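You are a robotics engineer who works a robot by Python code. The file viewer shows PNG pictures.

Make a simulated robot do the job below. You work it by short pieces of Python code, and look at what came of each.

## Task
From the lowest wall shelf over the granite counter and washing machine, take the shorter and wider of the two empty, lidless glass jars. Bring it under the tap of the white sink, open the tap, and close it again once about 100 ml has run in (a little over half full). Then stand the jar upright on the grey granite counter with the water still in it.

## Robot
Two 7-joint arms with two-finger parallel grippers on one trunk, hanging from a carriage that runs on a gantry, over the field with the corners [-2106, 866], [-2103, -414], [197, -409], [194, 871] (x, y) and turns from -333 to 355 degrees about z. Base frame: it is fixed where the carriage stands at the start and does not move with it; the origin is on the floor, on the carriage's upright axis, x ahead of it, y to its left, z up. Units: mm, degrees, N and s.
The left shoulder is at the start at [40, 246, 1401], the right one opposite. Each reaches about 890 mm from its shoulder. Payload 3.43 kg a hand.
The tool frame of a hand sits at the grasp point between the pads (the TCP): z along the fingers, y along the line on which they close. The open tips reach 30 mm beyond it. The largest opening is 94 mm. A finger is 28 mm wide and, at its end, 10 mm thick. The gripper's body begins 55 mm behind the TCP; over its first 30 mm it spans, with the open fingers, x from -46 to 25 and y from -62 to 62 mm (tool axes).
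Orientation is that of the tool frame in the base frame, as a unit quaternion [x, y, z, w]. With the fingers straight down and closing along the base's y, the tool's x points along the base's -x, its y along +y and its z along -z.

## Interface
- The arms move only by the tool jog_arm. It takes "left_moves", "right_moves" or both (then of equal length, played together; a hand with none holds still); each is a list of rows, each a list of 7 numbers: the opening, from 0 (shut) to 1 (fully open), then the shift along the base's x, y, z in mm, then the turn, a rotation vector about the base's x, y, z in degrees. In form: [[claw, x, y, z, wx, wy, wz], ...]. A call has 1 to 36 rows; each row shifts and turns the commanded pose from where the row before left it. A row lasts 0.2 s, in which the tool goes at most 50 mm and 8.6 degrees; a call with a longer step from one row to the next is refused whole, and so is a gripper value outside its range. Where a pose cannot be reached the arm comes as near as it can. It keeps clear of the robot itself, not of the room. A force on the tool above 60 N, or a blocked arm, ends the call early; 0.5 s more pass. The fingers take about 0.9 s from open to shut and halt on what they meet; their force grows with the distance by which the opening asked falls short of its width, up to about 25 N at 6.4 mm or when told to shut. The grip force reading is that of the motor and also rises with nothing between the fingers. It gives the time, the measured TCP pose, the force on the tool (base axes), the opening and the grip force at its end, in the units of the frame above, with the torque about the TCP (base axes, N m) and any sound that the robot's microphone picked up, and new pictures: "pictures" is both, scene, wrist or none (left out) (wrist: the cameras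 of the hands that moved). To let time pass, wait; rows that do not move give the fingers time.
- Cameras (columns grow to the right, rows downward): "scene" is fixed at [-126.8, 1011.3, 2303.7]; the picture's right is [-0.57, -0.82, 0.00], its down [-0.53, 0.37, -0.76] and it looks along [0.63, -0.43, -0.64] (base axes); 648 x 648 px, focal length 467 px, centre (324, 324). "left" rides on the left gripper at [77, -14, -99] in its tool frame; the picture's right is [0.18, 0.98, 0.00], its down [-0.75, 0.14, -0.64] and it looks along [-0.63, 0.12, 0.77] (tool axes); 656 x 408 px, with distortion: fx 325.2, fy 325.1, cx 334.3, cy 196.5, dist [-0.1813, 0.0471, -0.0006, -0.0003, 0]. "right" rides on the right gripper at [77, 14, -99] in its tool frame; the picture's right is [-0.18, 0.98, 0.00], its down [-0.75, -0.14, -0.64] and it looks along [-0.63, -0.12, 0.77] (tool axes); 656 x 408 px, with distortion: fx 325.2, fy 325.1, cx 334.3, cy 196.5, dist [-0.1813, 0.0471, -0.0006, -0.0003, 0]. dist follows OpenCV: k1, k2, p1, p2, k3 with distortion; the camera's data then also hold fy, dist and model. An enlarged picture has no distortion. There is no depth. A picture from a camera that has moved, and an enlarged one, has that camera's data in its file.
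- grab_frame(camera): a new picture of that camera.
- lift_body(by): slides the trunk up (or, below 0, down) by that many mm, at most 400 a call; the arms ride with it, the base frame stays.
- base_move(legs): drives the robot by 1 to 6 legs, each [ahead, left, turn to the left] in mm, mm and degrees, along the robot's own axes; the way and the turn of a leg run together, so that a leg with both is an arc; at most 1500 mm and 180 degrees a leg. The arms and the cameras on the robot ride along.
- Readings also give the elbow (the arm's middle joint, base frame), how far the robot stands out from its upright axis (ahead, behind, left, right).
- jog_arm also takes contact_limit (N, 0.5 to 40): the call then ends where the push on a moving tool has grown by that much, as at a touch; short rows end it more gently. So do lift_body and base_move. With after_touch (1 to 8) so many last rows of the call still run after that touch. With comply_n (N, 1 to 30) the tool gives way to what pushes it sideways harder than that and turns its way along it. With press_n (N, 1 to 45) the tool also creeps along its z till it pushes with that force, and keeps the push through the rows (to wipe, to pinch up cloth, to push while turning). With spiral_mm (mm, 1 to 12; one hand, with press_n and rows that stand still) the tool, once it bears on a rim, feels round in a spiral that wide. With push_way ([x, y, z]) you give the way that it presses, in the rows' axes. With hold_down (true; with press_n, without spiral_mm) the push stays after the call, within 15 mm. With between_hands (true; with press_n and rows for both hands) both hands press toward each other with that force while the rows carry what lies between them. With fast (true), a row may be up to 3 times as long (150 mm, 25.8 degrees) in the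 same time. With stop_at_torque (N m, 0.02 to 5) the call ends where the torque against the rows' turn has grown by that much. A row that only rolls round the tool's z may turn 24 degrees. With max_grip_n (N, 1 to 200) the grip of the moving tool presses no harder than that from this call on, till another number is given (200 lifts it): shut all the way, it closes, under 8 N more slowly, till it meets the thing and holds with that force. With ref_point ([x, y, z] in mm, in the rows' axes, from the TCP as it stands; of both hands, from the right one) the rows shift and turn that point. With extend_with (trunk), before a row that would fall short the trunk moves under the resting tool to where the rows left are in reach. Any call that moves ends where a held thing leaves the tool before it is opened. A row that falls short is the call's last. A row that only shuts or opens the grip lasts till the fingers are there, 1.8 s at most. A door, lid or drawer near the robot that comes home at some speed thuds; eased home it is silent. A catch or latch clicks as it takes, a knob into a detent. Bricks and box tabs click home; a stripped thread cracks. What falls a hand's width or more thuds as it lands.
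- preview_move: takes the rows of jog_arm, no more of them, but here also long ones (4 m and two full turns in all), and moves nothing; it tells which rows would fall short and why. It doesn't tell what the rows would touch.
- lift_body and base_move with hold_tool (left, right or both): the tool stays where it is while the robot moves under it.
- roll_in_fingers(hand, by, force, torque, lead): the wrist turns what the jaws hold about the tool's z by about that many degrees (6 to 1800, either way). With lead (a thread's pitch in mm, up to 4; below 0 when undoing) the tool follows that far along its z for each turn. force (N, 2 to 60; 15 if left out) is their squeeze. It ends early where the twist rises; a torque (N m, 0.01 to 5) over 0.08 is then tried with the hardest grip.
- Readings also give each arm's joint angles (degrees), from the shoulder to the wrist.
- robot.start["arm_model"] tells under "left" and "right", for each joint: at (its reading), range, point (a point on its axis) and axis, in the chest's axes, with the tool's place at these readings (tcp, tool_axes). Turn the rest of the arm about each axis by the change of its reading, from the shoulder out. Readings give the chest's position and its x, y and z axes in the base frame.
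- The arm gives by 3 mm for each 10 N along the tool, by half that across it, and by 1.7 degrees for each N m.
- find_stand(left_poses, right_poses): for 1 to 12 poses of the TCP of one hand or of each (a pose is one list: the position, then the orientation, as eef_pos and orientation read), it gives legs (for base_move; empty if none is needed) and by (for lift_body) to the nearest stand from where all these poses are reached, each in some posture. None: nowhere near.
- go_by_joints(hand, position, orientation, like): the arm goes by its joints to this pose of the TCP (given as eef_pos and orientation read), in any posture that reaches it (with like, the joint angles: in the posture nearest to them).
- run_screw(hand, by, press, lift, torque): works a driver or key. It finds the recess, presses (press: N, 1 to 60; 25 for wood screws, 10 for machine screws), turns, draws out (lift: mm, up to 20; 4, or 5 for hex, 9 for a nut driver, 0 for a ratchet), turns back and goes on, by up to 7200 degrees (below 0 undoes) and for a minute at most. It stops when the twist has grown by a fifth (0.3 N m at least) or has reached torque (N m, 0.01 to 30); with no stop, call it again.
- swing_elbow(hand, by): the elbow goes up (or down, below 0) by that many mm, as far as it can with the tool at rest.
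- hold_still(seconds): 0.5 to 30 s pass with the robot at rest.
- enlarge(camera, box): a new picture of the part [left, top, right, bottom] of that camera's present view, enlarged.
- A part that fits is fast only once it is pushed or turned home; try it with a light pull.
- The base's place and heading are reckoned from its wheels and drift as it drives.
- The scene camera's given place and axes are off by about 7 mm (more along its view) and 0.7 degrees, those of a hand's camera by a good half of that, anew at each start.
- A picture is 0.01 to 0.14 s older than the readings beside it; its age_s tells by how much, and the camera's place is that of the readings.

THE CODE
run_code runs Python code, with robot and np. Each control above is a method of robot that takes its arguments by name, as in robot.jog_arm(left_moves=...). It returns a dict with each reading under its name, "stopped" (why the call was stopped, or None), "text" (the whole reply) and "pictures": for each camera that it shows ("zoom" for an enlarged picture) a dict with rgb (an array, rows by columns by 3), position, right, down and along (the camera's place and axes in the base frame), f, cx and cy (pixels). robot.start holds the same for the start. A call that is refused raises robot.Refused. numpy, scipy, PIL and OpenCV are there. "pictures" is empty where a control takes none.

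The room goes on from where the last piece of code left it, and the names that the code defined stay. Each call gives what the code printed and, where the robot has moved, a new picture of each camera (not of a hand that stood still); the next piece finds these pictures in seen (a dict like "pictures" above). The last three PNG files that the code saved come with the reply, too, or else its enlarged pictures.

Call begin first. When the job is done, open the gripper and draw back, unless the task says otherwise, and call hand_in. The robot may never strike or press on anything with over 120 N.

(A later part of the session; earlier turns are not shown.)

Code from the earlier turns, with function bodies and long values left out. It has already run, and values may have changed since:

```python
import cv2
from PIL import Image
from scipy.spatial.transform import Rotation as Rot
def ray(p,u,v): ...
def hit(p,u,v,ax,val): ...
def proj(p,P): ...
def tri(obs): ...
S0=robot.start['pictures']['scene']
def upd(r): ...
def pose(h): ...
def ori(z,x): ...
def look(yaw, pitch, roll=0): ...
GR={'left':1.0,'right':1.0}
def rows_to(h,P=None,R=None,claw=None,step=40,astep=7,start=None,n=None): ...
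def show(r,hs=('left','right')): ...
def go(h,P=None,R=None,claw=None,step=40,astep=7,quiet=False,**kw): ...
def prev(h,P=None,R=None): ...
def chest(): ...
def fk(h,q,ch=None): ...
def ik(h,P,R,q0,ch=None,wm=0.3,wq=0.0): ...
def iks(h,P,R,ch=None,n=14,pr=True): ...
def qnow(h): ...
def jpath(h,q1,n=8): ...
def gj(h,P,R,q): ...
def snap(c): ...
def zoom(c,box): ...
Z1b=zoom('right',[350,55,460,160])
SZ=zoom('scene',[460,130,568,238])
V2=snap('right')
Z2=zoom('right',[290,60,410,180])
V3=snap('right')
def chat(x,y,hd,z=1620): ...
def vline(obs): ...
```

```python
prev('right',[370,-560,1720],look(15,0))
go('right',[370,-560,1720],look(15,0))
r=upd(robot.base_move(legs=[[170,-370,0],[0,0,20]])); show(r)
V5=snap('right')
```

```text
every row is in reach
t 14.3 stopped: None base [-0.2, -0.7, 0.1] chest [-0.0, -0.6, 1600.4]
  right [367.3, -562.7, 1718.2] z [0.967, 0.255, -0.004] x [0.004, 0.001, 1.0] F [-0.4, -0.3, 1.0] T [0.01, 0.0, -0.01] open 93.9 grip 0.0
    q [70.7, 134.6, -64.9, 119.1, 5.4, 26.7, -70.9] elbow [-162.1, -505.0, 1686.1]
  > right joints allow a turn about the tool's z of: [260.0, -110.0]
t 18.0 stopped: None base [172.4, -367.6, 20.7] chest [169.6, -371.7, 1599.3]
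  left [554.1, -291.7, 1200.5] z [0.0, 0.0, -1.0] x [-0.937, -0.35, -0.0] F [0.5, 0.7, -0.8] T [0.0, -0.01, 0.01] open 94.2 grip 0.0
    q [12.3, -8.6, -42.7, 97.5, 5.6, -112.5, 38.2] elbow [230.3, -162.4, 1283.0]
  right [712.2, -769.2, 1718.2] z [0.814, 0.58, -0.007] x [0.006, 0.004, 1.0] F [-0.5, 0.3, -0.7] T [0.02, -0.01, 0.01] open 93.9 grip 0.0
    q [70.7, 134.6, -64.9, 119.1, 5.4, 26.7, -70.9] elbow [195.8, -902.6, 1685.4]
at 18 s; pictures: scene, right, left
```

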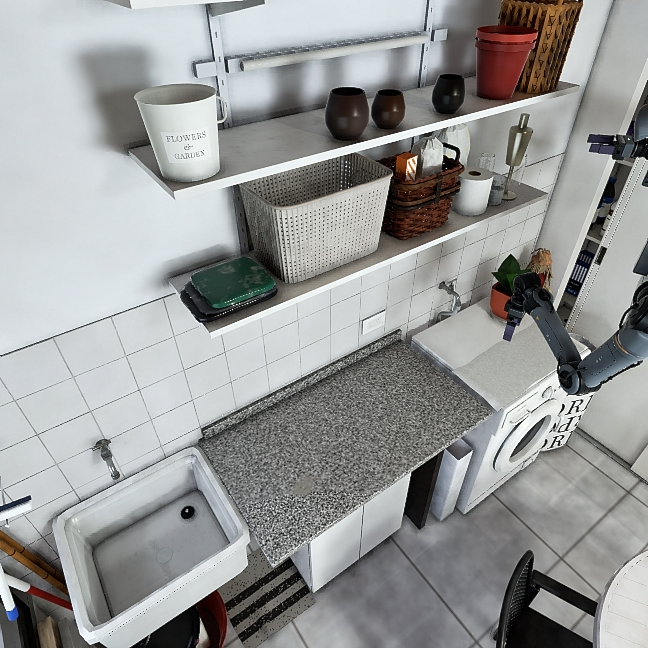

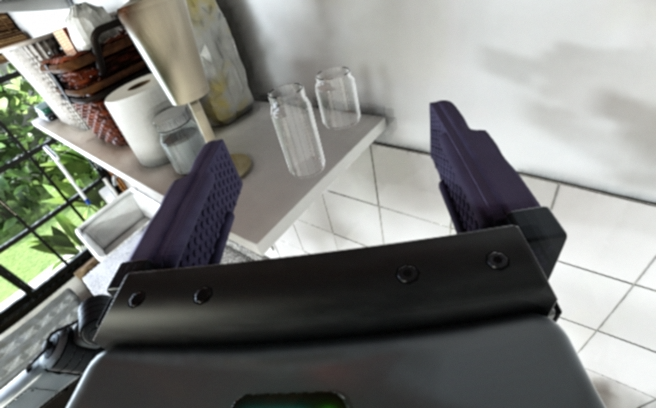

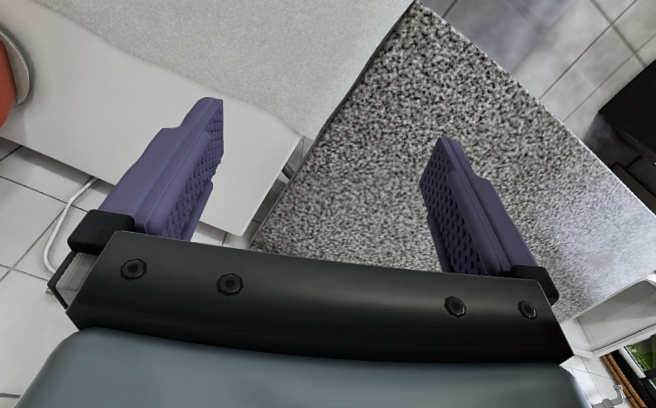

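```python
Z5=zoom('right',[255,50,415,185])
prev('right',[930,-720,1680],look(70,0))
go('right',[930,-720,1680],look(70,0))
V6=snap('right')
```

```text
every row is in reach
t 20.5 stopped: None base [172.3, -367.6, 20.7] chest [169.6, -371.7, 1599.3]
  right [929.3, -721.1, 1678.0] z [0.343, 0.939, 0.008] x [-0.003, -0.008, 1.0] F [0.8, -0.1, -0.1] T [0.0, 0.05, 0.02] open 93.9 grip 0.0
    q [107.6, 67.7, -87.9, 38.0, -54.3, 74.1, -128.7] elbow [536.8, -819.1, 1646.2]
  > right joints allow a turn about the tool's z of: [320.0, -150.0]
at 21 s; pictures: scene, right, 032_zoom.png
```

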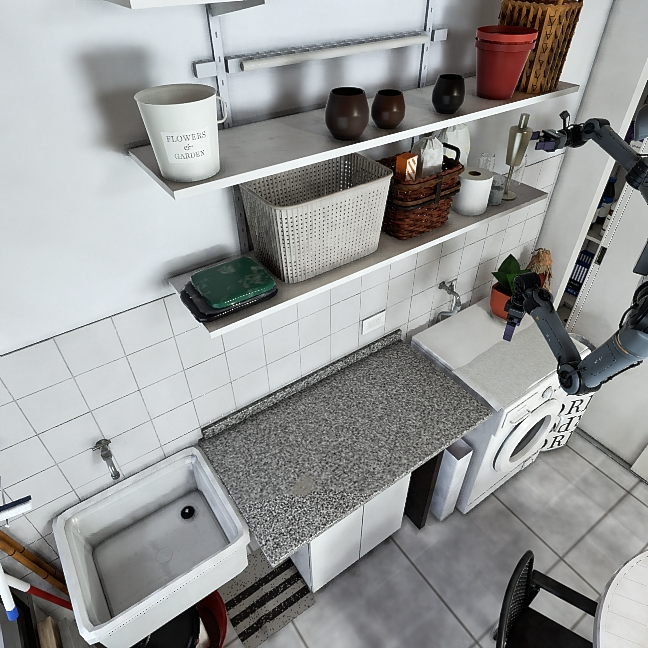

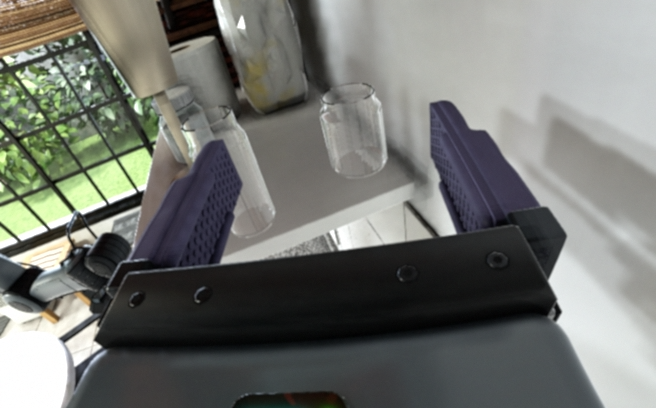

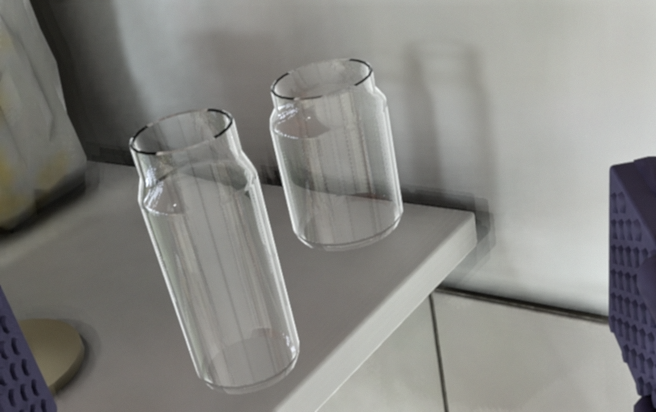

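```python
Z6=zoom('right',[290,70,450,250])
Z6b=zoom('right',[310,75,400,185])
```

```text
at 21 s; pictures: 037_zoom.png, 038_zoom.png
```

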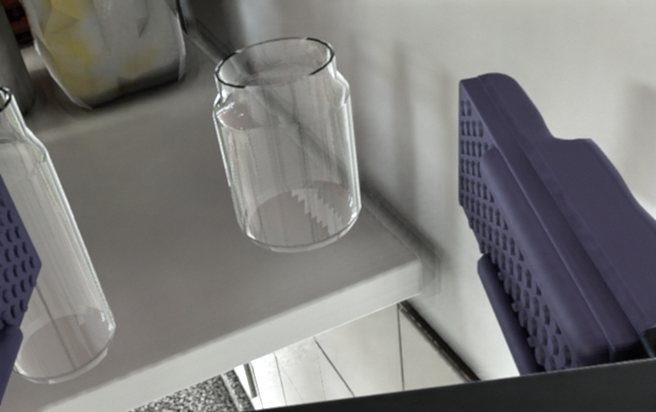

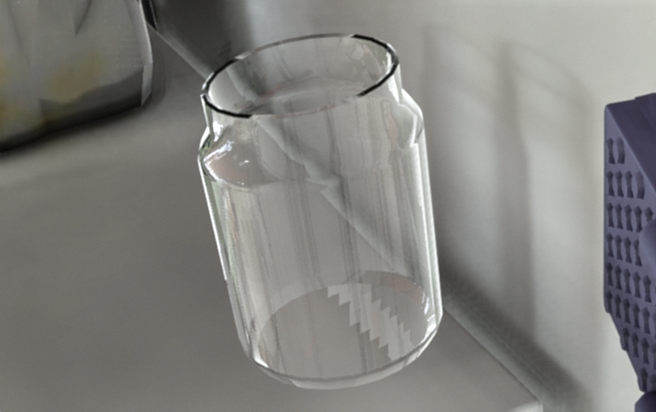

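```python
print('rim',tri([(Z5,322,79),(Z6b,300,75)]))
print('shelf corner top',tri([(Z5,475,212),(Z6,419,259)]))
print('shelf corner bot',tri([(Z5,477,247),(Z6,422,293)]))
print('tile joint',tri([(Z5,431,291),(Z6,399,303)]))
print('tall rim',tri([(Z5,181,132),(V6,207,117)]))
print('tall base',hit(Z5,250,360,2,1561),hit(Z6,62,345,2,1561))
def circ(c,r,n=48):
    a=np.linspace(0,2*np.pi,n,endpoint=False); return np.array(c)+r*np.c_[np.cos(a),np.sin(a),0*a]
def overlay(p,curves,name,pts=(),sc=1):
    im=np.ascontiguousarray(p['rgb']).copy()
    if sc!=1: im=cv2.resize(im,None,fx=sc,fy=sc,interpolation=cv2.INTER_CUBIC)
    for c in curves:
        for P in c:
            uv=(proj(p,P)+.5)*sc-.5
            if np.all(np.abs(uv)<5000): cv2.circle(im,(int(round(uv[0])),int(round(uv[1]))),1,(255,0,0),-1)
    for P in pts:
        uv=(proj(p,P)+.5)*sc-.5; cv2.drawMarker(im,(int(uv[0]),int(uv[1])),(0,255,0),cv2.MARKER_CROSS,10,1)
    Image.fromarray(im).save(name); return im
J=tri([(Z5,322,79),(Z6b,300,75)])[0]
print('rim radius',[np.linalg.norm(hit(Z6b,*uv,2,J[2])-J) for uv in [(202,98),(398,56),(300,37),(300,113)]])
cur=[circ(J,24.5),circ([J[0],J[1],J[2]-16],28.5),circ([J[0],J[1],1565],28.5)]
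overlay(Z6b,cur,'a.png');overlay(Z5,cur,'b.png');
```

```text
rim (array([1001.1, -542.6, 1639.7]), array([0.6, 0.6]))
shelf corner top (array([1030.9, -603.2, 1561.3]), array([0.5, 0.5]))
shelf corner bot (array([1033. , -601. , 1539.3]), array([0.3, 0.3]))
tile joint (array([1041.7, -561.4, 1498.7]), array([0.2, 0.2]))
tall rim (array([ 878.2, -570.3, 1669.7]), array([0.3, 0.3]))
tall base [ 880.6 -568.8 1561. ] [ 876.4 -572.2 1561. ]
rim radius [np.float64(25.624892663783296), np.float64(24.937891662689335), np.float64(24.432303147145987), np.float64(24.54341840727847)]
at 21 s; pictures: a.png, b.png
```

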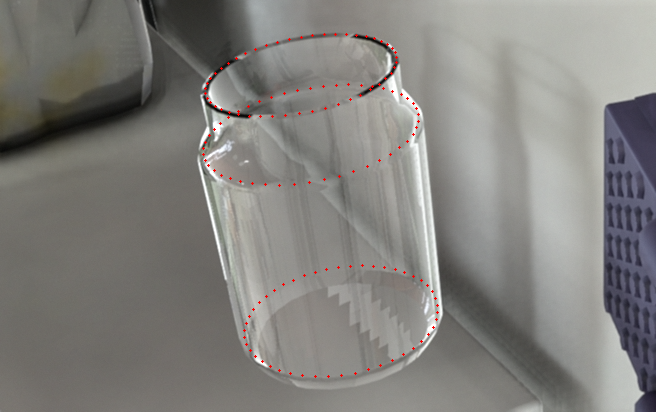

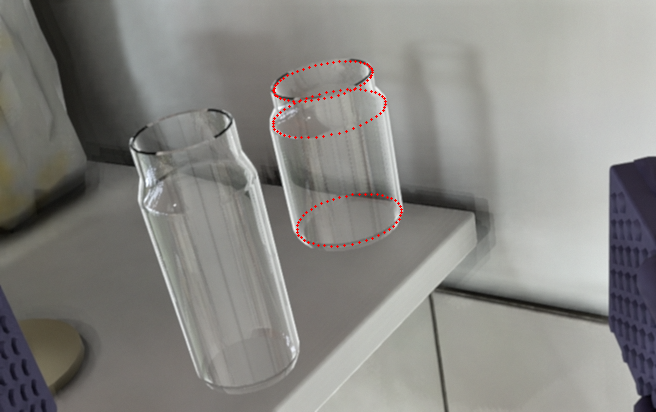

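```python
go('right',[930,-760,1660],look(30,0),claw=0.0,quiet=True)
go('right',[985,-760,1610],look(0,0))
V7=snap('right')
r=upd(robot.jog_arm(right_moves=[[0,2,0,0,0,0,0]]*25,contact_limit=3)); show(r,('right',))
V8=snap('right')
go('right',[970,-760,1610],look(0,0))
```

```text
t 23.9 stopped: None base [172.4, -367.5, 20.7] chest [170.6, -371.6, 1600.3]
  right [983.9, -760.1, 1609.5] z [1.0, 0.003, -0.003] x [0.003, 0.003, 1.0] F [0.5, 0.5, 0.6] T [-0.04, 0.01, -0.01] open 0.0 grip 19.5
    q [45.8, 86.4, -41.4, 92.6, -3.6, -25.6, -92.7] elbow [457.0, -888.0, 1587.7]
  > right joints allow a turn about the tool's z of: [360.0, -80.0]
t 28.2 stopped: stopped in row 19 (right hand): the force on the tool changed by as much as was asked; the commanded pose now lies on the row's line, as far along as the tool got base [172.4, -367.5, 20.7] chest [170.6, -371.6, 1600.4]
  right [1018.3, -759.6, 1610.4] z [1.0, 0.004, -0.0] x [-0.0, 0.001, 1.0] F [-0.4, 0.0, 0.8] T [0.03, -0.03, 0.0] open 0.0 grip 19.6
    q [50.0, 78.5, -39.9, 84.2, -6.3, -23.2, -99.3] elbow [486.4, -869.4, 1559.0]
  > right joints allow a turn about the tool's z of: [360.0, -70.0]
  > stopped in row 19 (right hand): the force on the tool changed by as much as was asked; the commanded pose now lies on the row's line, as far along as the tool got
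t 29.1 stopped: None base [172.4, -367.5, 20.7] chest [170.7, -371.6, 1600.3]
  right [968.2, -760.4, 1609.1] z [1.0, 0.003, -0.003] x [0.003, 0.003, 1.0] F [0.0, 0.6, -0.9] T [-0.03, -0.02, 0.05] open 0.0 grip 20.0
    q [43.5, 89.8, -41.5, 95.9, -2.2, -26.4, -90.0] elbow [439.0, -893.2, 1601.8]
  > right joints allow a turn about the tool's z of: [260.0, -80.0]
at 29 s; pictures: scene, right
```

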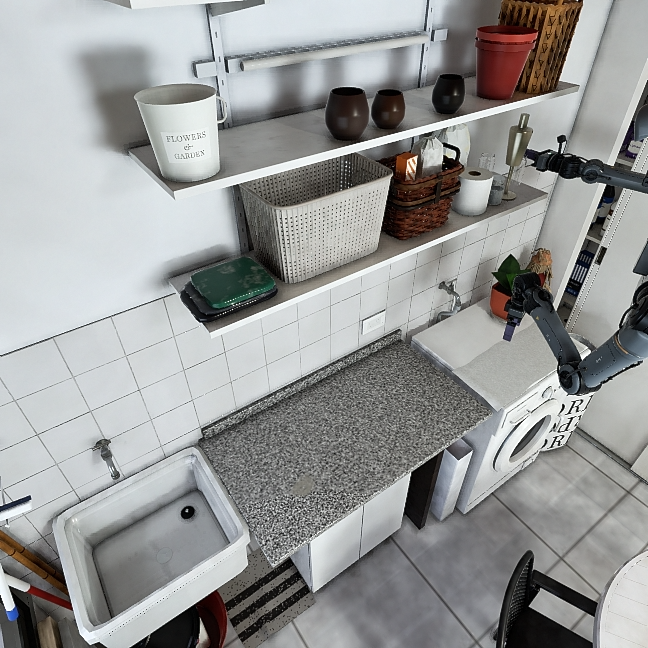

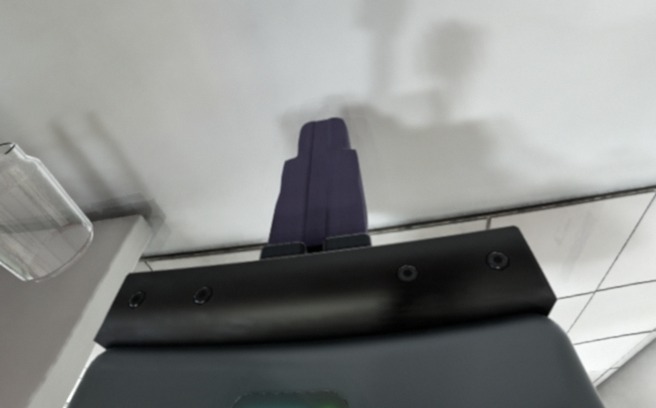

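```python
V9=snap('right')
def toolcam(p,h):
    P,R=pose(h); q=dict(p); Ri=R.inv()
    q['position']=Ri.apply(p['position']-P)
    for k in('right','down','along'): q[k]=Ri.apply(np.array(p[k]))
    return q
TC=toolcam(V9,'right'); print(TC['position'],TC['right'].tolist(),TC['down'].tolist(),TC['along'].tolist())
for n,uv in dict(tipL=(300,126),tipR=(346,121),tipM=(316,121),stepL=(284,161),stepR=(357,149),baseL=(270,243),baseR=(369,232),baseM=(304,243)).items():
    print(n,hit(TC,*uv,0,14),hit(TC,*uv,0,10))
for n,uv in dict(plateL=(127,272),plateR=(518,226),plateL2=(95,343),plateR2=(556,305)).items():
    print(n,hit(TC,*uv,0,25),hit(TC,*uv,2,-55))
for n,uv in dict(openL=(222,140),openR=(431,102),openLb=(241,183),openRb=(431,150),blockR=(565,232)).items():
    print(n,hit(TC,*uv,2,30),hit(TC,*uv,0,14))
Z9=zoom('right',[240,100,400,270])
```

```text
[ 78.5  14.3 -98.3] [-0.18388549490649236, 0.9829797019917897, -0.002565196898281899] [-0.7538199763129886, -0.14264836151500845, -0.6413716147979804] [-0.630803907556637, -0.11602063250722217, 0.7672167249505855]
tipL [ 14. -13.  33.] [ 10.  -14.7  41.1]
tipR [14.   7.8 30.2] [10.   7.4 38.1]
tipM [14.  -5.8 35.2] [10.  -7.  43.4]
stepL [ 14.  -17.1   5.8] [ 10.  -19.1  12.2]
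stepR [14.  11.2  5.9] [10.  11.  12.4]
baseL [ 14.  -16.2 -36.4] [ 10.  -18.1 -32.5]
baseR [ 14.  12. -37.] [ 10.   11.9 -33.2]
baseM [ 14.   -6.1 -38. ] [ 10.   -7.3 -34.2]
plateL [ 25.  -50.1 -51.6] [ 28.9 -45.4 -55. ]
plateR [ 25.   44.7 -52.1] [ 28.4  42.7 -55. ]
plateL2 [ 25.  -48.9 -71.4] [ -7.7 -87.5 -55. ]
plateR2 [ 25.   43.9 -71.6] [ -8.3  62.3 -55. ]
openL [ 15.9 -49.5  30. ] [ 14.  -51.4  33.8]
openR [16.8 44.9 30. ] [14.  46.3 35.8]
openLb [ -9.5 -49.6  30. ] [ 14.  -32.5  -4.3]
openRb [-7.5 44.6 30. ] [14.  37.1 -2.1]
blockR [-83.2 133.5  30. ] [ 14.   61.9 -47.1]
at 29 s; pictures: 047_zoom.png
```

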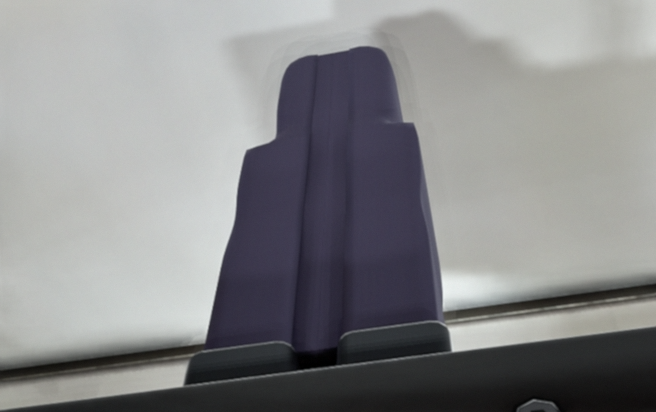

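```python
def fix(p,h='right',off=None):
    P,R=pose(h); q=dict(p); q['position']=np.array(p['position'])+R.apply(CO[h] if off is None else off); return q
CO={'right':np.array([-2.5,2.4,0.]),'left':np.zeros(3)}
RG=look(56,18); zg=RG.apply([0,0,1]); yg=RG.apply([0,1,0])
JC=np.array([1003,-544,1600.])
pre=JC-zg*95
print(pre)
go('right',[930,-740,1640],look(30,10),claw=0.76,quiet=True)
prev('right',pre,RG)
go('right',pre,RG,step=25,astep=5)
V10=fix(snap('right'))
Z10=fix(zoom('right',[230,60,440,230]))
cur=[circ([1003,-544,1638],25),circ([1003,-544,1622],29.5),circ([1003,-544,1563],29.5)]
overlay(Z10,cur,'a.png');
```

```text
[ 952.5 -618.9 1629.4]
every row is in reach
t 32.2 stopped: None base [172.3, -367.6, 20.7] chest [170.4, -371.7, 1600.3]
  right [951.7, -617.7, 1628.6] z [0.536, 0.786, -0.309] x [0.172, 0.257, 0.951] F [-0.7, 0.3, 0.3] T [-0.03, -0.02, -0.03] open 71.8 grip 0.0
    q [76.1, 66.4, -38.3, 64.9, -64.8, 22.0, -122.3] elbow [544.5, -816.8, 1587.1]
  > right joints allow a turn about the tool's z of: [300.0, -60.0]
at 32 s; pictures: scene, right, a.png
```

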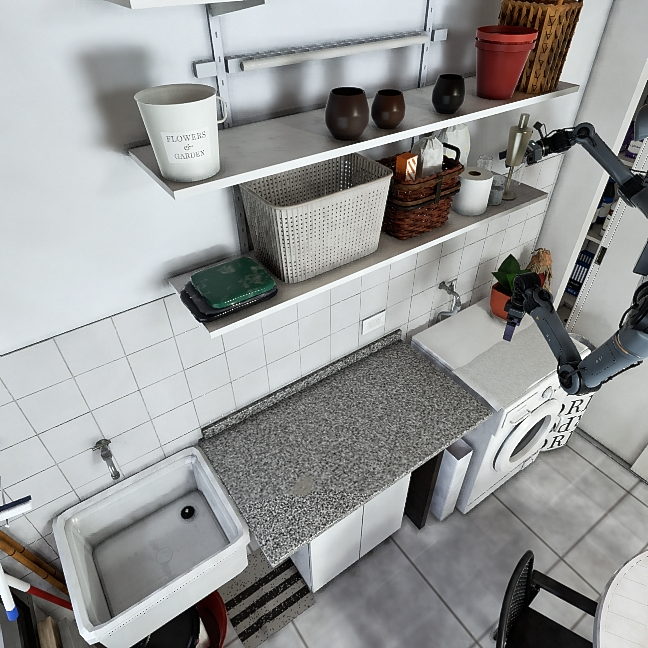

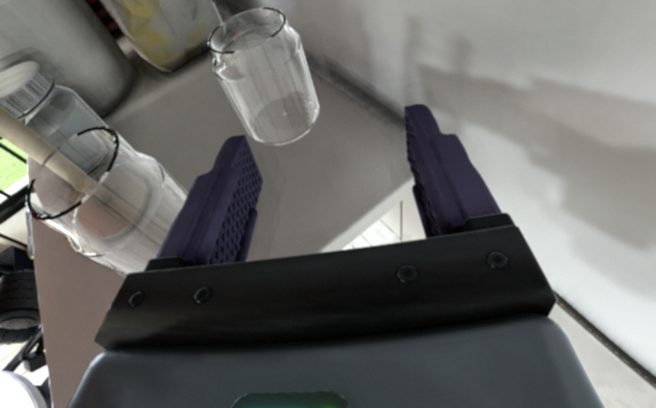

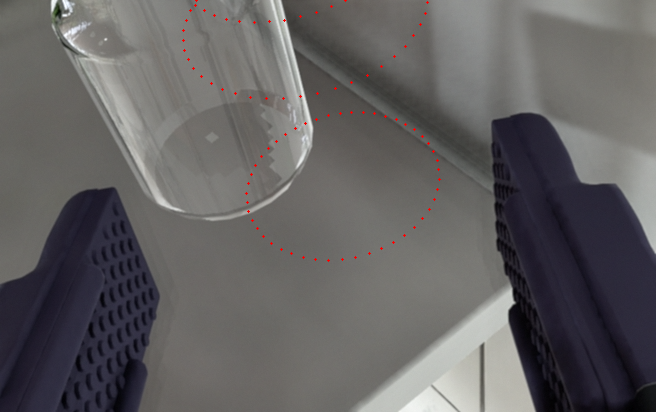

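```python
SZ2=zoom('scene',[460,130,568,238])
print('base now',hit(V10,284,120,2,1562),'rim now',hit(V10,247,31,2,1638))
print('base in V9',hit(V9,55,247,2,1562), 'corner V9',hit(V9,141,215,2,1561))
print('tall rim now',hit(V10,73,173,2,1669))
shelf=[np.linspace([1031,-602,1560],[1031,-300,1560],60),np.linspace([1031,-602,1560],[752,-602,1560],60)]
overlay(V10,cur+shelf+[circ([878,-571,1669],20)],'a.png',sc=1.5);overlay(V9,cur+shelf,'b.png');
Image.fromarray(np.hstack([SZ['rgb'],SZ2['rgb']])).save('c.png')
```

```text
base now [ 980.5 -501.2 1562. ] rim now [ 980.9 -499.5 1638. ]
base in V9 [1008.9 -535.9 1562. ] corner V9 [1033.5 -606.  1561. ]
tall rim now [ 881.  -577.3 1669. ]
at 32 s; pictures: a.png, b.png, c.png
```

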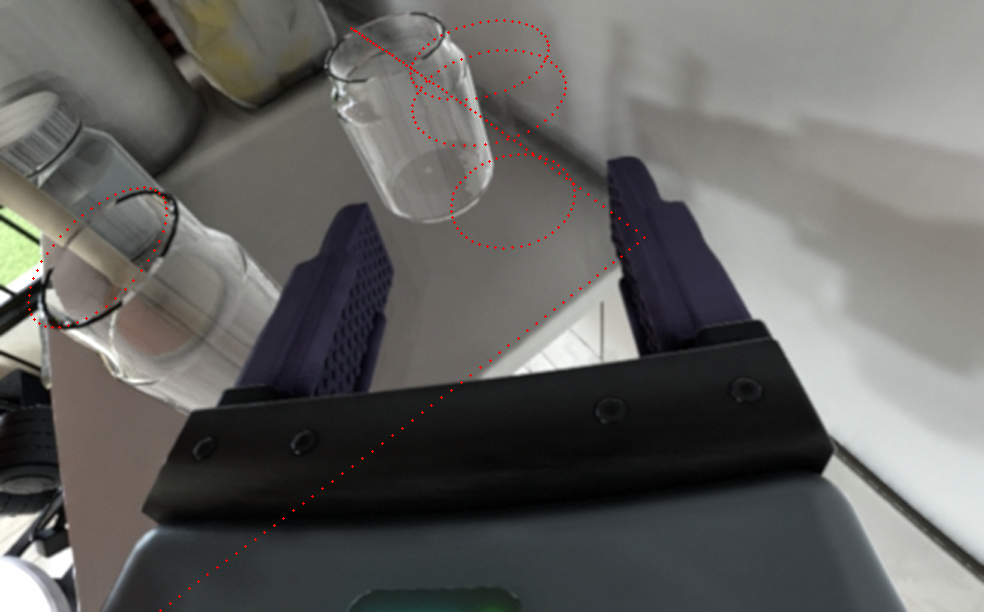

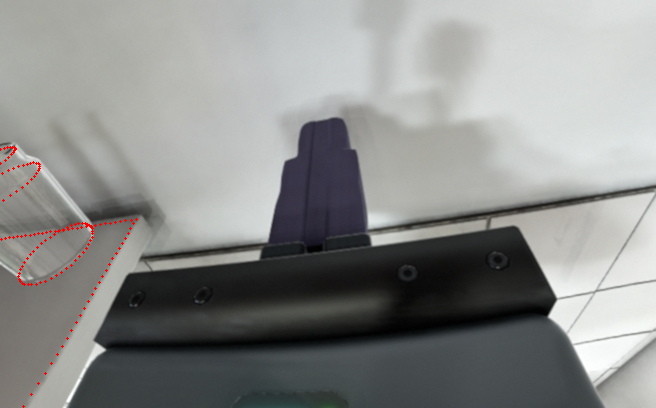

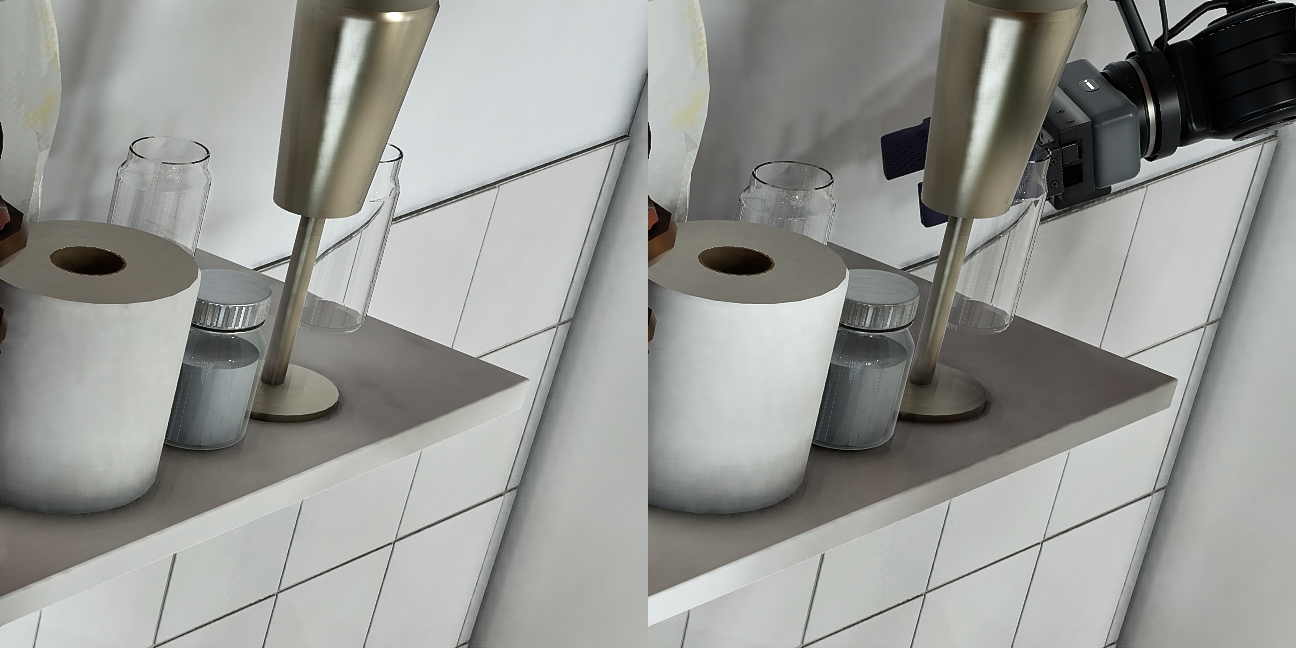

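```python
go('right',pose('right')[0]+np.array([10,-45,10]),step=15,quiet=True)
r=upd(robot.hold_still(seconds=2)); show(r,('right',))
RG=look(80,18); zg=RG.apply([0,0,1]); yg=RG.apply([0,1,0])
JC=np.array([981,-500,1600.])
pre=JC-zg*150
print(pre)
prev('right',pre,RG)
robot.preview_move(right_moves=rows_to('right',pre,RG)+rows_to('right',JC,RG,start=(pre,RG)))['text']
V11=fix(snap('right'))
cur=[circ([981,-500,1638],25),circ([981,-500,1622],29.5),circ([981,-500,1563],29.5)]
overlay(V11,cur+shelf,'a.png',sc=1.5);
```

```text
t 35.5 stopped: None base [172.4, -367.5, 20.7] chest [170.6, -371.6, 1600.3]
  right [961.6, -661.8, 1640.5] z [0.539, 0.783, -0.311] x [0.173, 0.258, 0.95] F [-0.2, -0.4, 0.0] T [-0.02, 0.01, -0.02] open 71.8 grip 0.1
    q [87.6, 64.5, -45.9, 49.8, -72.3, 25.6, -132.7] elbow [552.1, -804.8, 1615.1]
[ 956.2 -640.5 1646.4]
every row is in reach
at 35 s; pictures: scene, right, a.png
```

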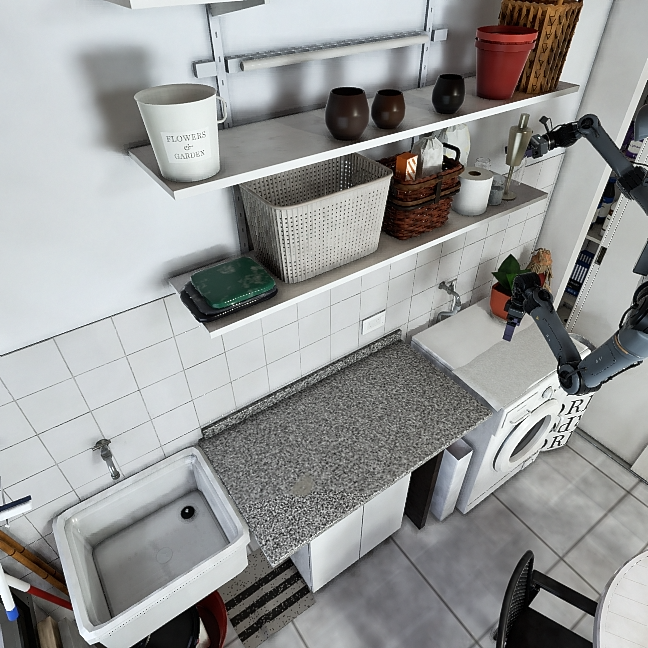

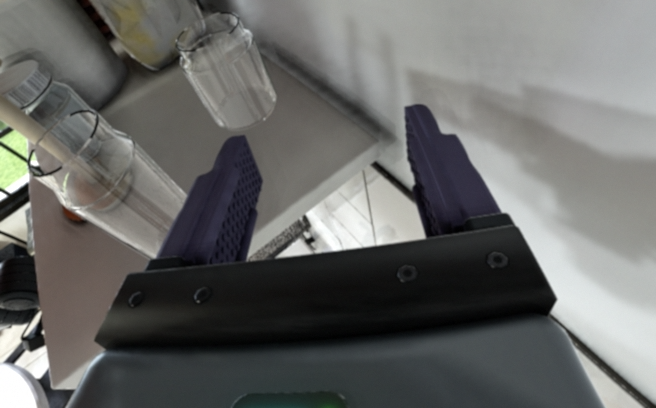

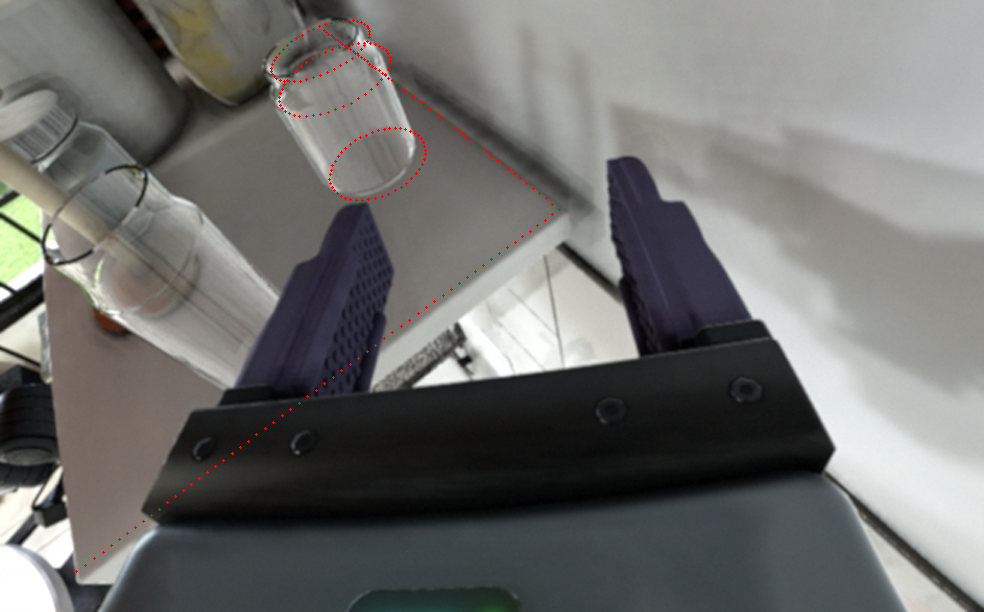

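```python
JC=np.array([978,-497,1600.]); RG=look(78,18); zg=RG.apply([0,0,1]); yg=RG.apply([0,1,0])
pre=JC-zg*165
print(pre)
print(robot.preview_move(right_moves=rows_to('right',pre,RG)+rows_to('right',JC,RG,start=(pre,RG)))['text'])
iks('right',JC,RG,n=8); iks('right',pre,RG,n=8)
go('right',pre,RG,step=10,astep=3)
V12=fix(snap('right'))
Z12=fix(zoom('right',[240,0,400,150]))
def jarcur(x,y,z0=1560): return [circ([x,y,z0+78.5],25),circ([x,y,z0+62],29.5),circ([x,y,z0+3],29)]
overlay(Z12,jarcur(*JC[:2]),'a.png');
```

```text
[ 945.4 -650.5 1651. ]
every row is in reach
  q [  88.9   16.    90.9   24.9  -67.  -109.9  154.4] margin 5 elbow [ 634.4 -593.1 1593.5] wrist [ 940.5 -673.8 1658.6]
  q [  85.2    4.6   60.1   49.4   28.6 -113.5   73.6] margin 2 elbow [ 627.7 -521.6 1587.9] wrist [ 940.4 -673.7 1658.7]
  q [-66.  130.   44.8  50.8  24.6  60.6 -64.2] margin 0 elbow [ 589.3 -740.1 1675.4] wrist [ 939.5 -673.5 1659.2]
  q [ 121.8   58.8 -123.6   41.7  -30.1   80.2 -109. ] margin 23 elbow [ 556.9 -785.2 1689.8] wrist [ 908.  -827.3 1709.6]
  q [ 107.9   56.4 -124.5   30.    50.4   85.2  -39.5] margin 23 elbow [ 579.4 -767.7 1647.7] wrist [ 908.  -827.3 1709.7]
  q [-56.4 118.5  48.3  46.6  -0.1  79.1 -83.8] margin 10 elbow [ 547.5 -799.5 1683.9] wrist [ 908.  -827.3 1709.7]
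  q [ 104.9   34.8   42.9    6.2   59.2 -115.    41.3] margin 0 elbow [ 603.4 -698.  1690.7] wrist [ 907.9 -827.2 1709.8]
t 37.5 stopped: None base [172.4, -367.6, 20.7] chest [169.6, -371.7, 1601.0]
  right [945.1, -651.5, 1650.9] z [0.191, 0.932, -0.309] x [0.059, 0.303, 0.951] F [-0.7, -1.0, 0.3] T [-0.02, -0.02, 0.0] open 71.8 grip 0.1
    q [117.5, 50.1, -122.7, 25.9, -51.5, 88.6, -130.0] elbow [583.4, -736.9, 1694.1]
  > right joints allow a turn about the tool's z of: [270.0, -140.0]
at 37 s; pictures: scene, right, a.png
```

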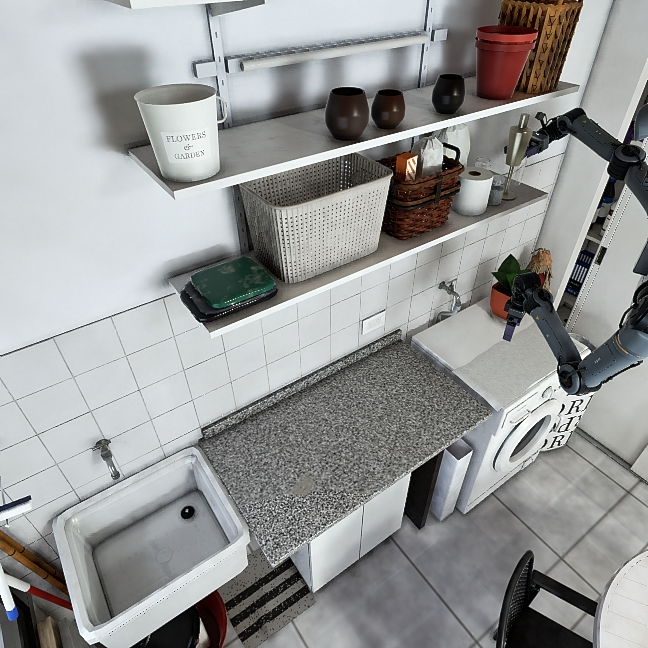

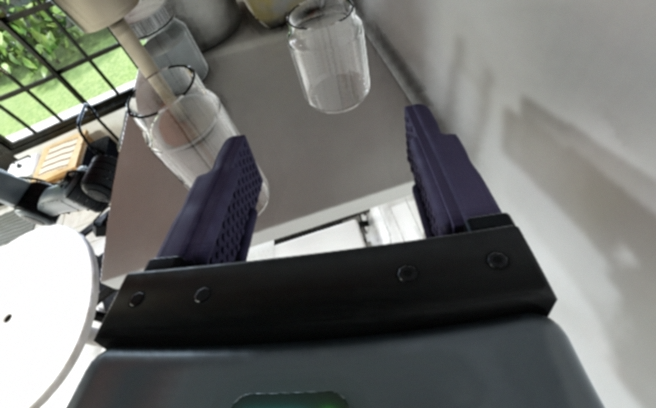

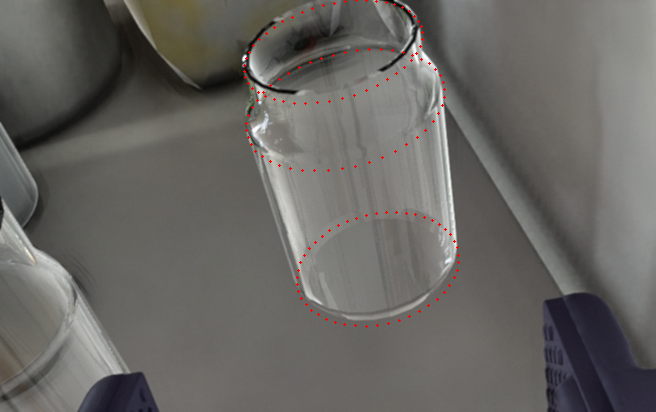

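```python
go('right',pose('right')[0]+np.array([5,-25,5]),step=10,quiet=True)
r=upd(robot.base_move(legs=[[5,-33,14]],hold_tool='right')); show(r)
JC=np.array([978.5,-493.5,1600.]); RG=look(85,18); zg=RG.apply([0,0,1]); yg=RG.apply([0,1,0])
pre=JC-zg*160
print(pre)
print(robot.preview_move(right_moves=rows_to('right',pre,RG)+rows_to('right',JC,RG,start=(pre,RG)))['text'])
go('right',pre,RG,step=10,astep=3)
V13=fix(snap('right'))
overlay(V13,jarcur(*JC[:2])+shelf+[circ([879,-573,1669],20)],'a.png',sc=1.5);
```

```text
t 41.1 stopped: None base [188.8, -400.0, 34.3] chest [190.4, -399.1, 1600.5]
  left [543.1, -230.6, 1199.0] z [0.0, 0.0, -1.0] x [-0.826, -0.563, -0.0] F [-0.1, -0.1, -0.6] T [0.02, 0.0, 0.01] open 94.2 grip 0.1
    q [12.2, -8.7, -42.5, 97.5, 5.2, -112.4, 38.4] elbow [205.9, -182.1, 1282.9]
  right [949.0, -680.6, 1655.2] z [0.192, 0.933, -0.306] x [0.06, 0.3, 0.952] F [0.2, -0.9, 0.2] T [-0.01, -0.03, -0.01] open 71.8 grip 0.1
    q [149.8, 69.3, -146.7, 38.5, -78.6, 81.1, -152.8] elbow [608.2, -785.8, 1707.9]
[ 965.2 -645.1 1649.4]
every row is in reach
t 42.5 stopped: None base [188.8, -400.0, 34.3] chest [189.6, -399.3, 1600.5]
  right [966.0, -643.5, 1650.5] z [0.09, 0.947, -0.307] x [0.025, 0.306, 0.952] F [1.0, 0.0, -0.7] T [0.03, 0.01, 0.0] open 71.8 grip 0.1
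    q [141.3, 64.9, -147.0, 37.1, -63.6, 90.4, -143.0] elbow [630.1, -759.7, 1706.6]
  > right joints allow a turn about the tool's z of: [0.0, -10.0]
at 43 s; pictures: scene, right, left, a.png
```

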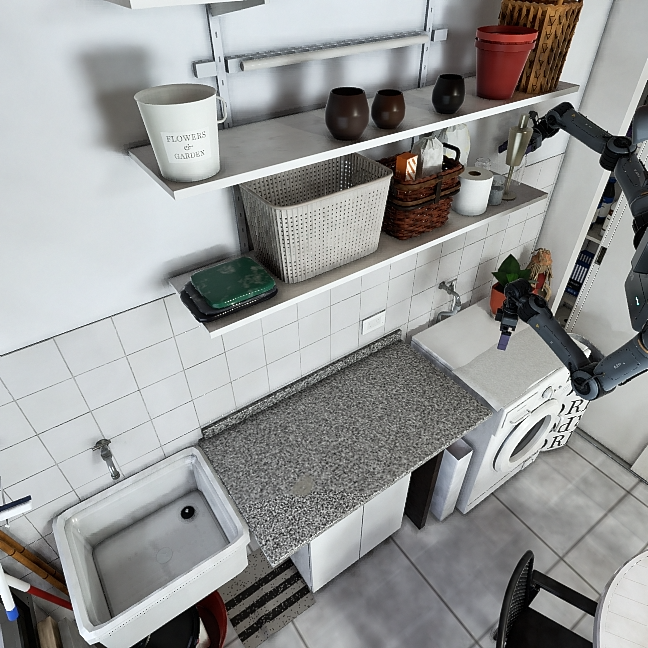

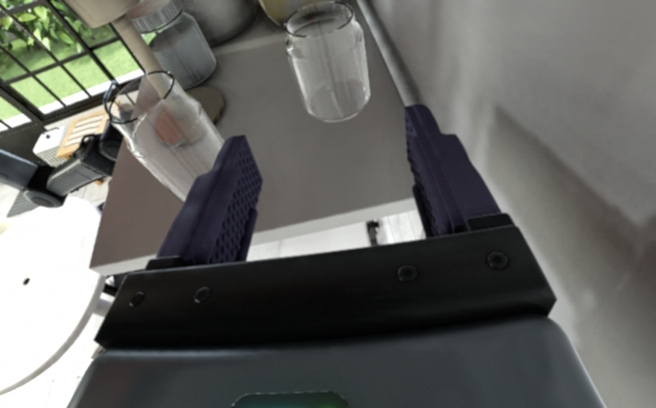

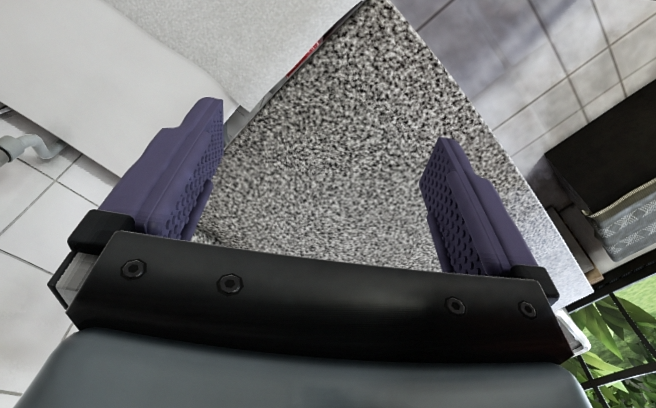

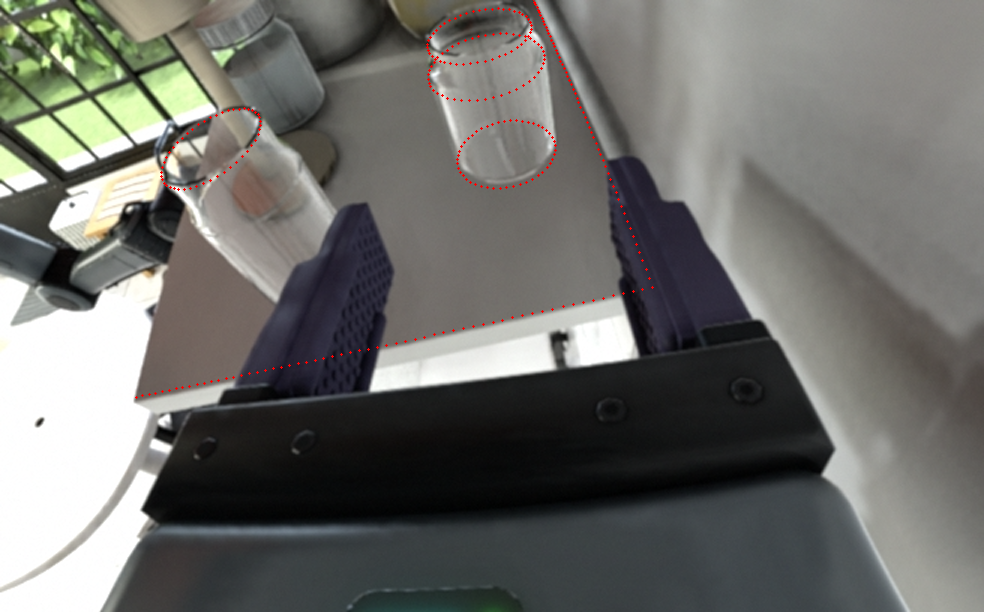

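```python
iks('right',JC,RG,n=8); iks('right',pre,RG,n=8)
r=upd(robot.swing_elbow(hand='right',by=-40)); show(r,('right',))
print(robot.preview_move(right_moves=rows_to('right',JC,RG))['text'])
```

```text
q [ 110.8   73.5  -98.5   62.3  -48.2   57.4 -120.9] margin 36 elbow [ 637.3 -775.  1640.8] wrist [ 962.9 -673.5 1658.6]
  q [-35.8 111.6  18.7  68.5  15.9  61.4 -74.7] margin 30 elbow [ 620.7 -780.6 1691.7] wrist [ 962.9 -673.5 1658.7]
  q [-14.6 106.4   3.8  56.1   9.7  82.3 -78.1] margin 33 elbow [ 588.8 -818.  1687.1] wrist [ 949.7 -825.1 1708.1]
t 43.0 stopped: None base [188.9, -400.0, 34.3] chest [189.6, -399.3, 1600.5]
  right [966.0, -643.5, 1650.7] z [0.09, 0.947, -0.307] x [0.025, 0.306, 0.952] F [0.0, 0.7, 0.0] T [0.0, 0.02, -0.01] open 71.8 grip 0.0
    q [141.3, 64.9, -147.0, 37.2, -63.7, 90.3, -143.0] elbow [630.1, -759.7, 1706.6]
  > right hand out of reach, approached as far as the arm can: row 1
every row is in reach
at 43 s; pictures: scene
```

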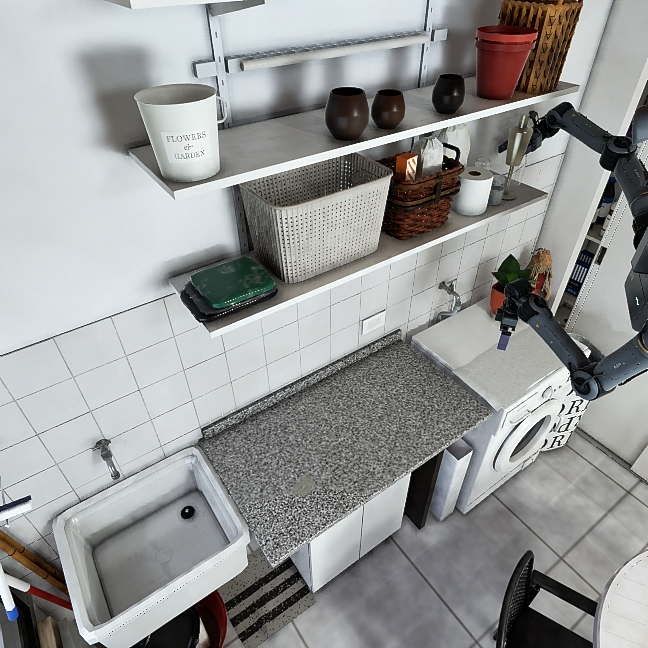

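```python
go('right',JC-zg*70,RG,step=5,contact_limit=4)
V14=fix(snap('right'))
overlay(V14,jarcur(*JC[:2])+shelf+[circ([879,-573,1669],20)],'a.png',sc=1.5);
SZ3=zoom('scene',[460,110,568,218]); Image.fromarray(SZ3['rgb']).save('b.png')
```

```text
t 47.0 stopped: None base [188.8, -400.0, 34.3] chest [189.5, -399.2, 1600.5]
  right [974.1, -562.6, 1620.4] z [0.077, 0.948, -0.31] x [0.024, 0.309, 0.951] F [-0.3, 1.0, -0.4] T [0.0, -0.01, -0.02] open 71.8 grip 0.1
    q [123.8, 71.7, -111.1, 50.2, -64.8, 66.9, -137.3] elbow [637.8, -772.3, 1667.3]
  > right joints allow a turn about the tool's z of: [320.0, -60.0]
at 47 s; pictures: scene, right, a.png, b.png
```

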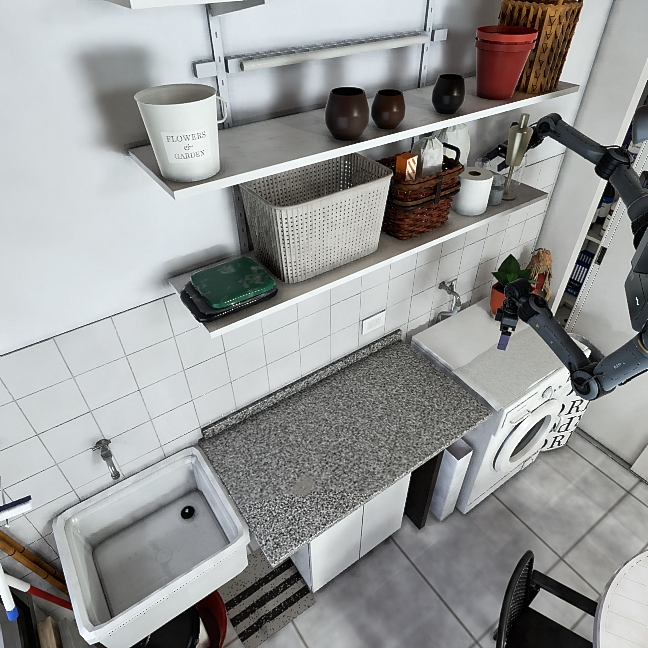

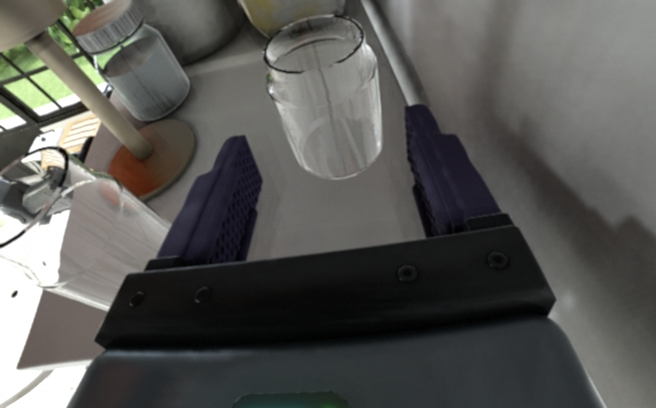

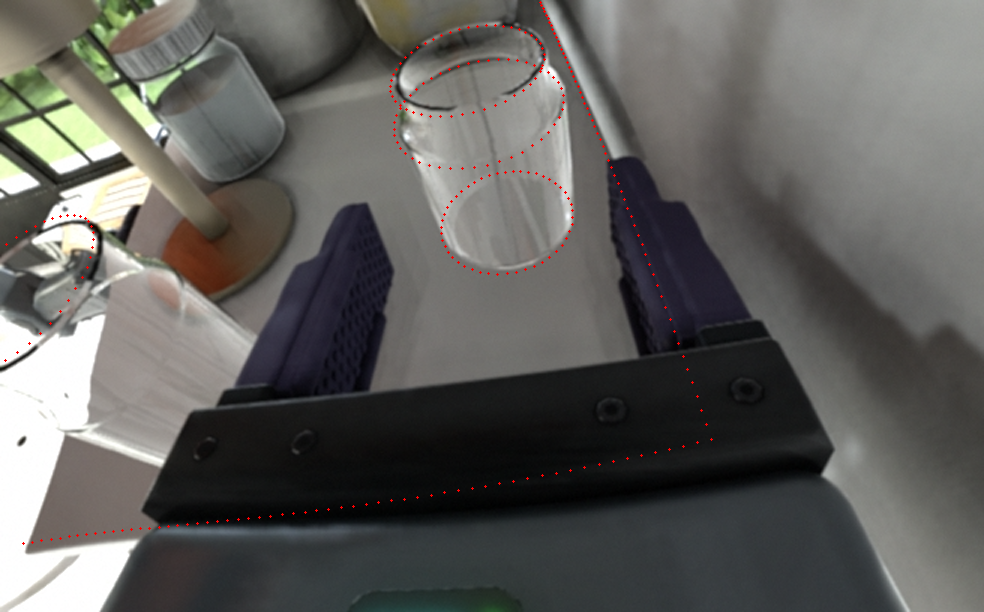

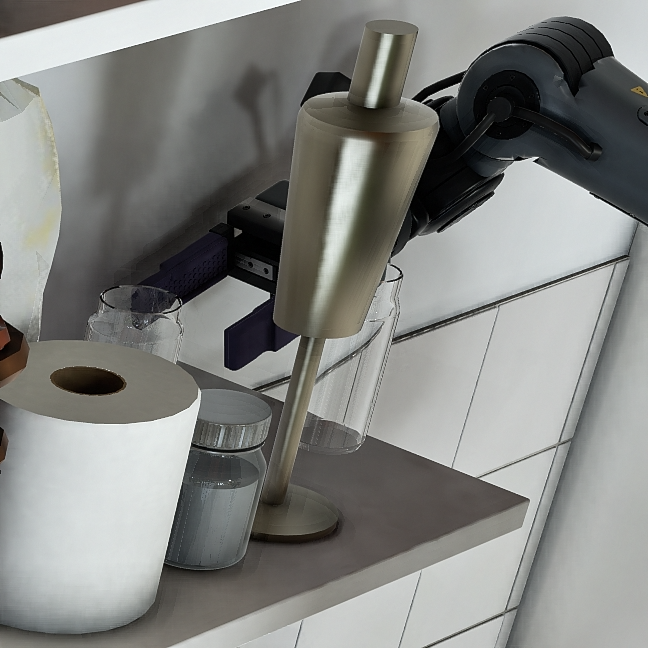

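```python
GR['right']=0.80
G=np.array([979.3,-494,1601.])
go('right',G,RG,step=5,contact_limit=3)
V15=fix(snap('right'))
overlay(V15,jarcur(979.5,-491)+shelf+[circ([879,-573,1669],20)],'a.png',sc=1.5);
```

```text
t 50.3 stopped: None base [188.9, -400.0, 34.3] chest [189.6, -399.2, 1600.5]
  right [978.6, -493.8, 1601.8] z [0.084, 0.947, -0.31] x [0.028, 0.308, 0.951] F [-0.5, -0.6, -0.2] T [-0.03, 0.0, 0.01] open 75.8 grip 0.1
    q [108.5, 73.5, -94.2, 62.1, -51.2, 56.1, -122.7] elbow [638.7, -772.4, 1638.6]
  > right joints allow a turn about the tool's z of: [320.0, -80.0]
at 50 s; pictures: scene, right, a.png
```

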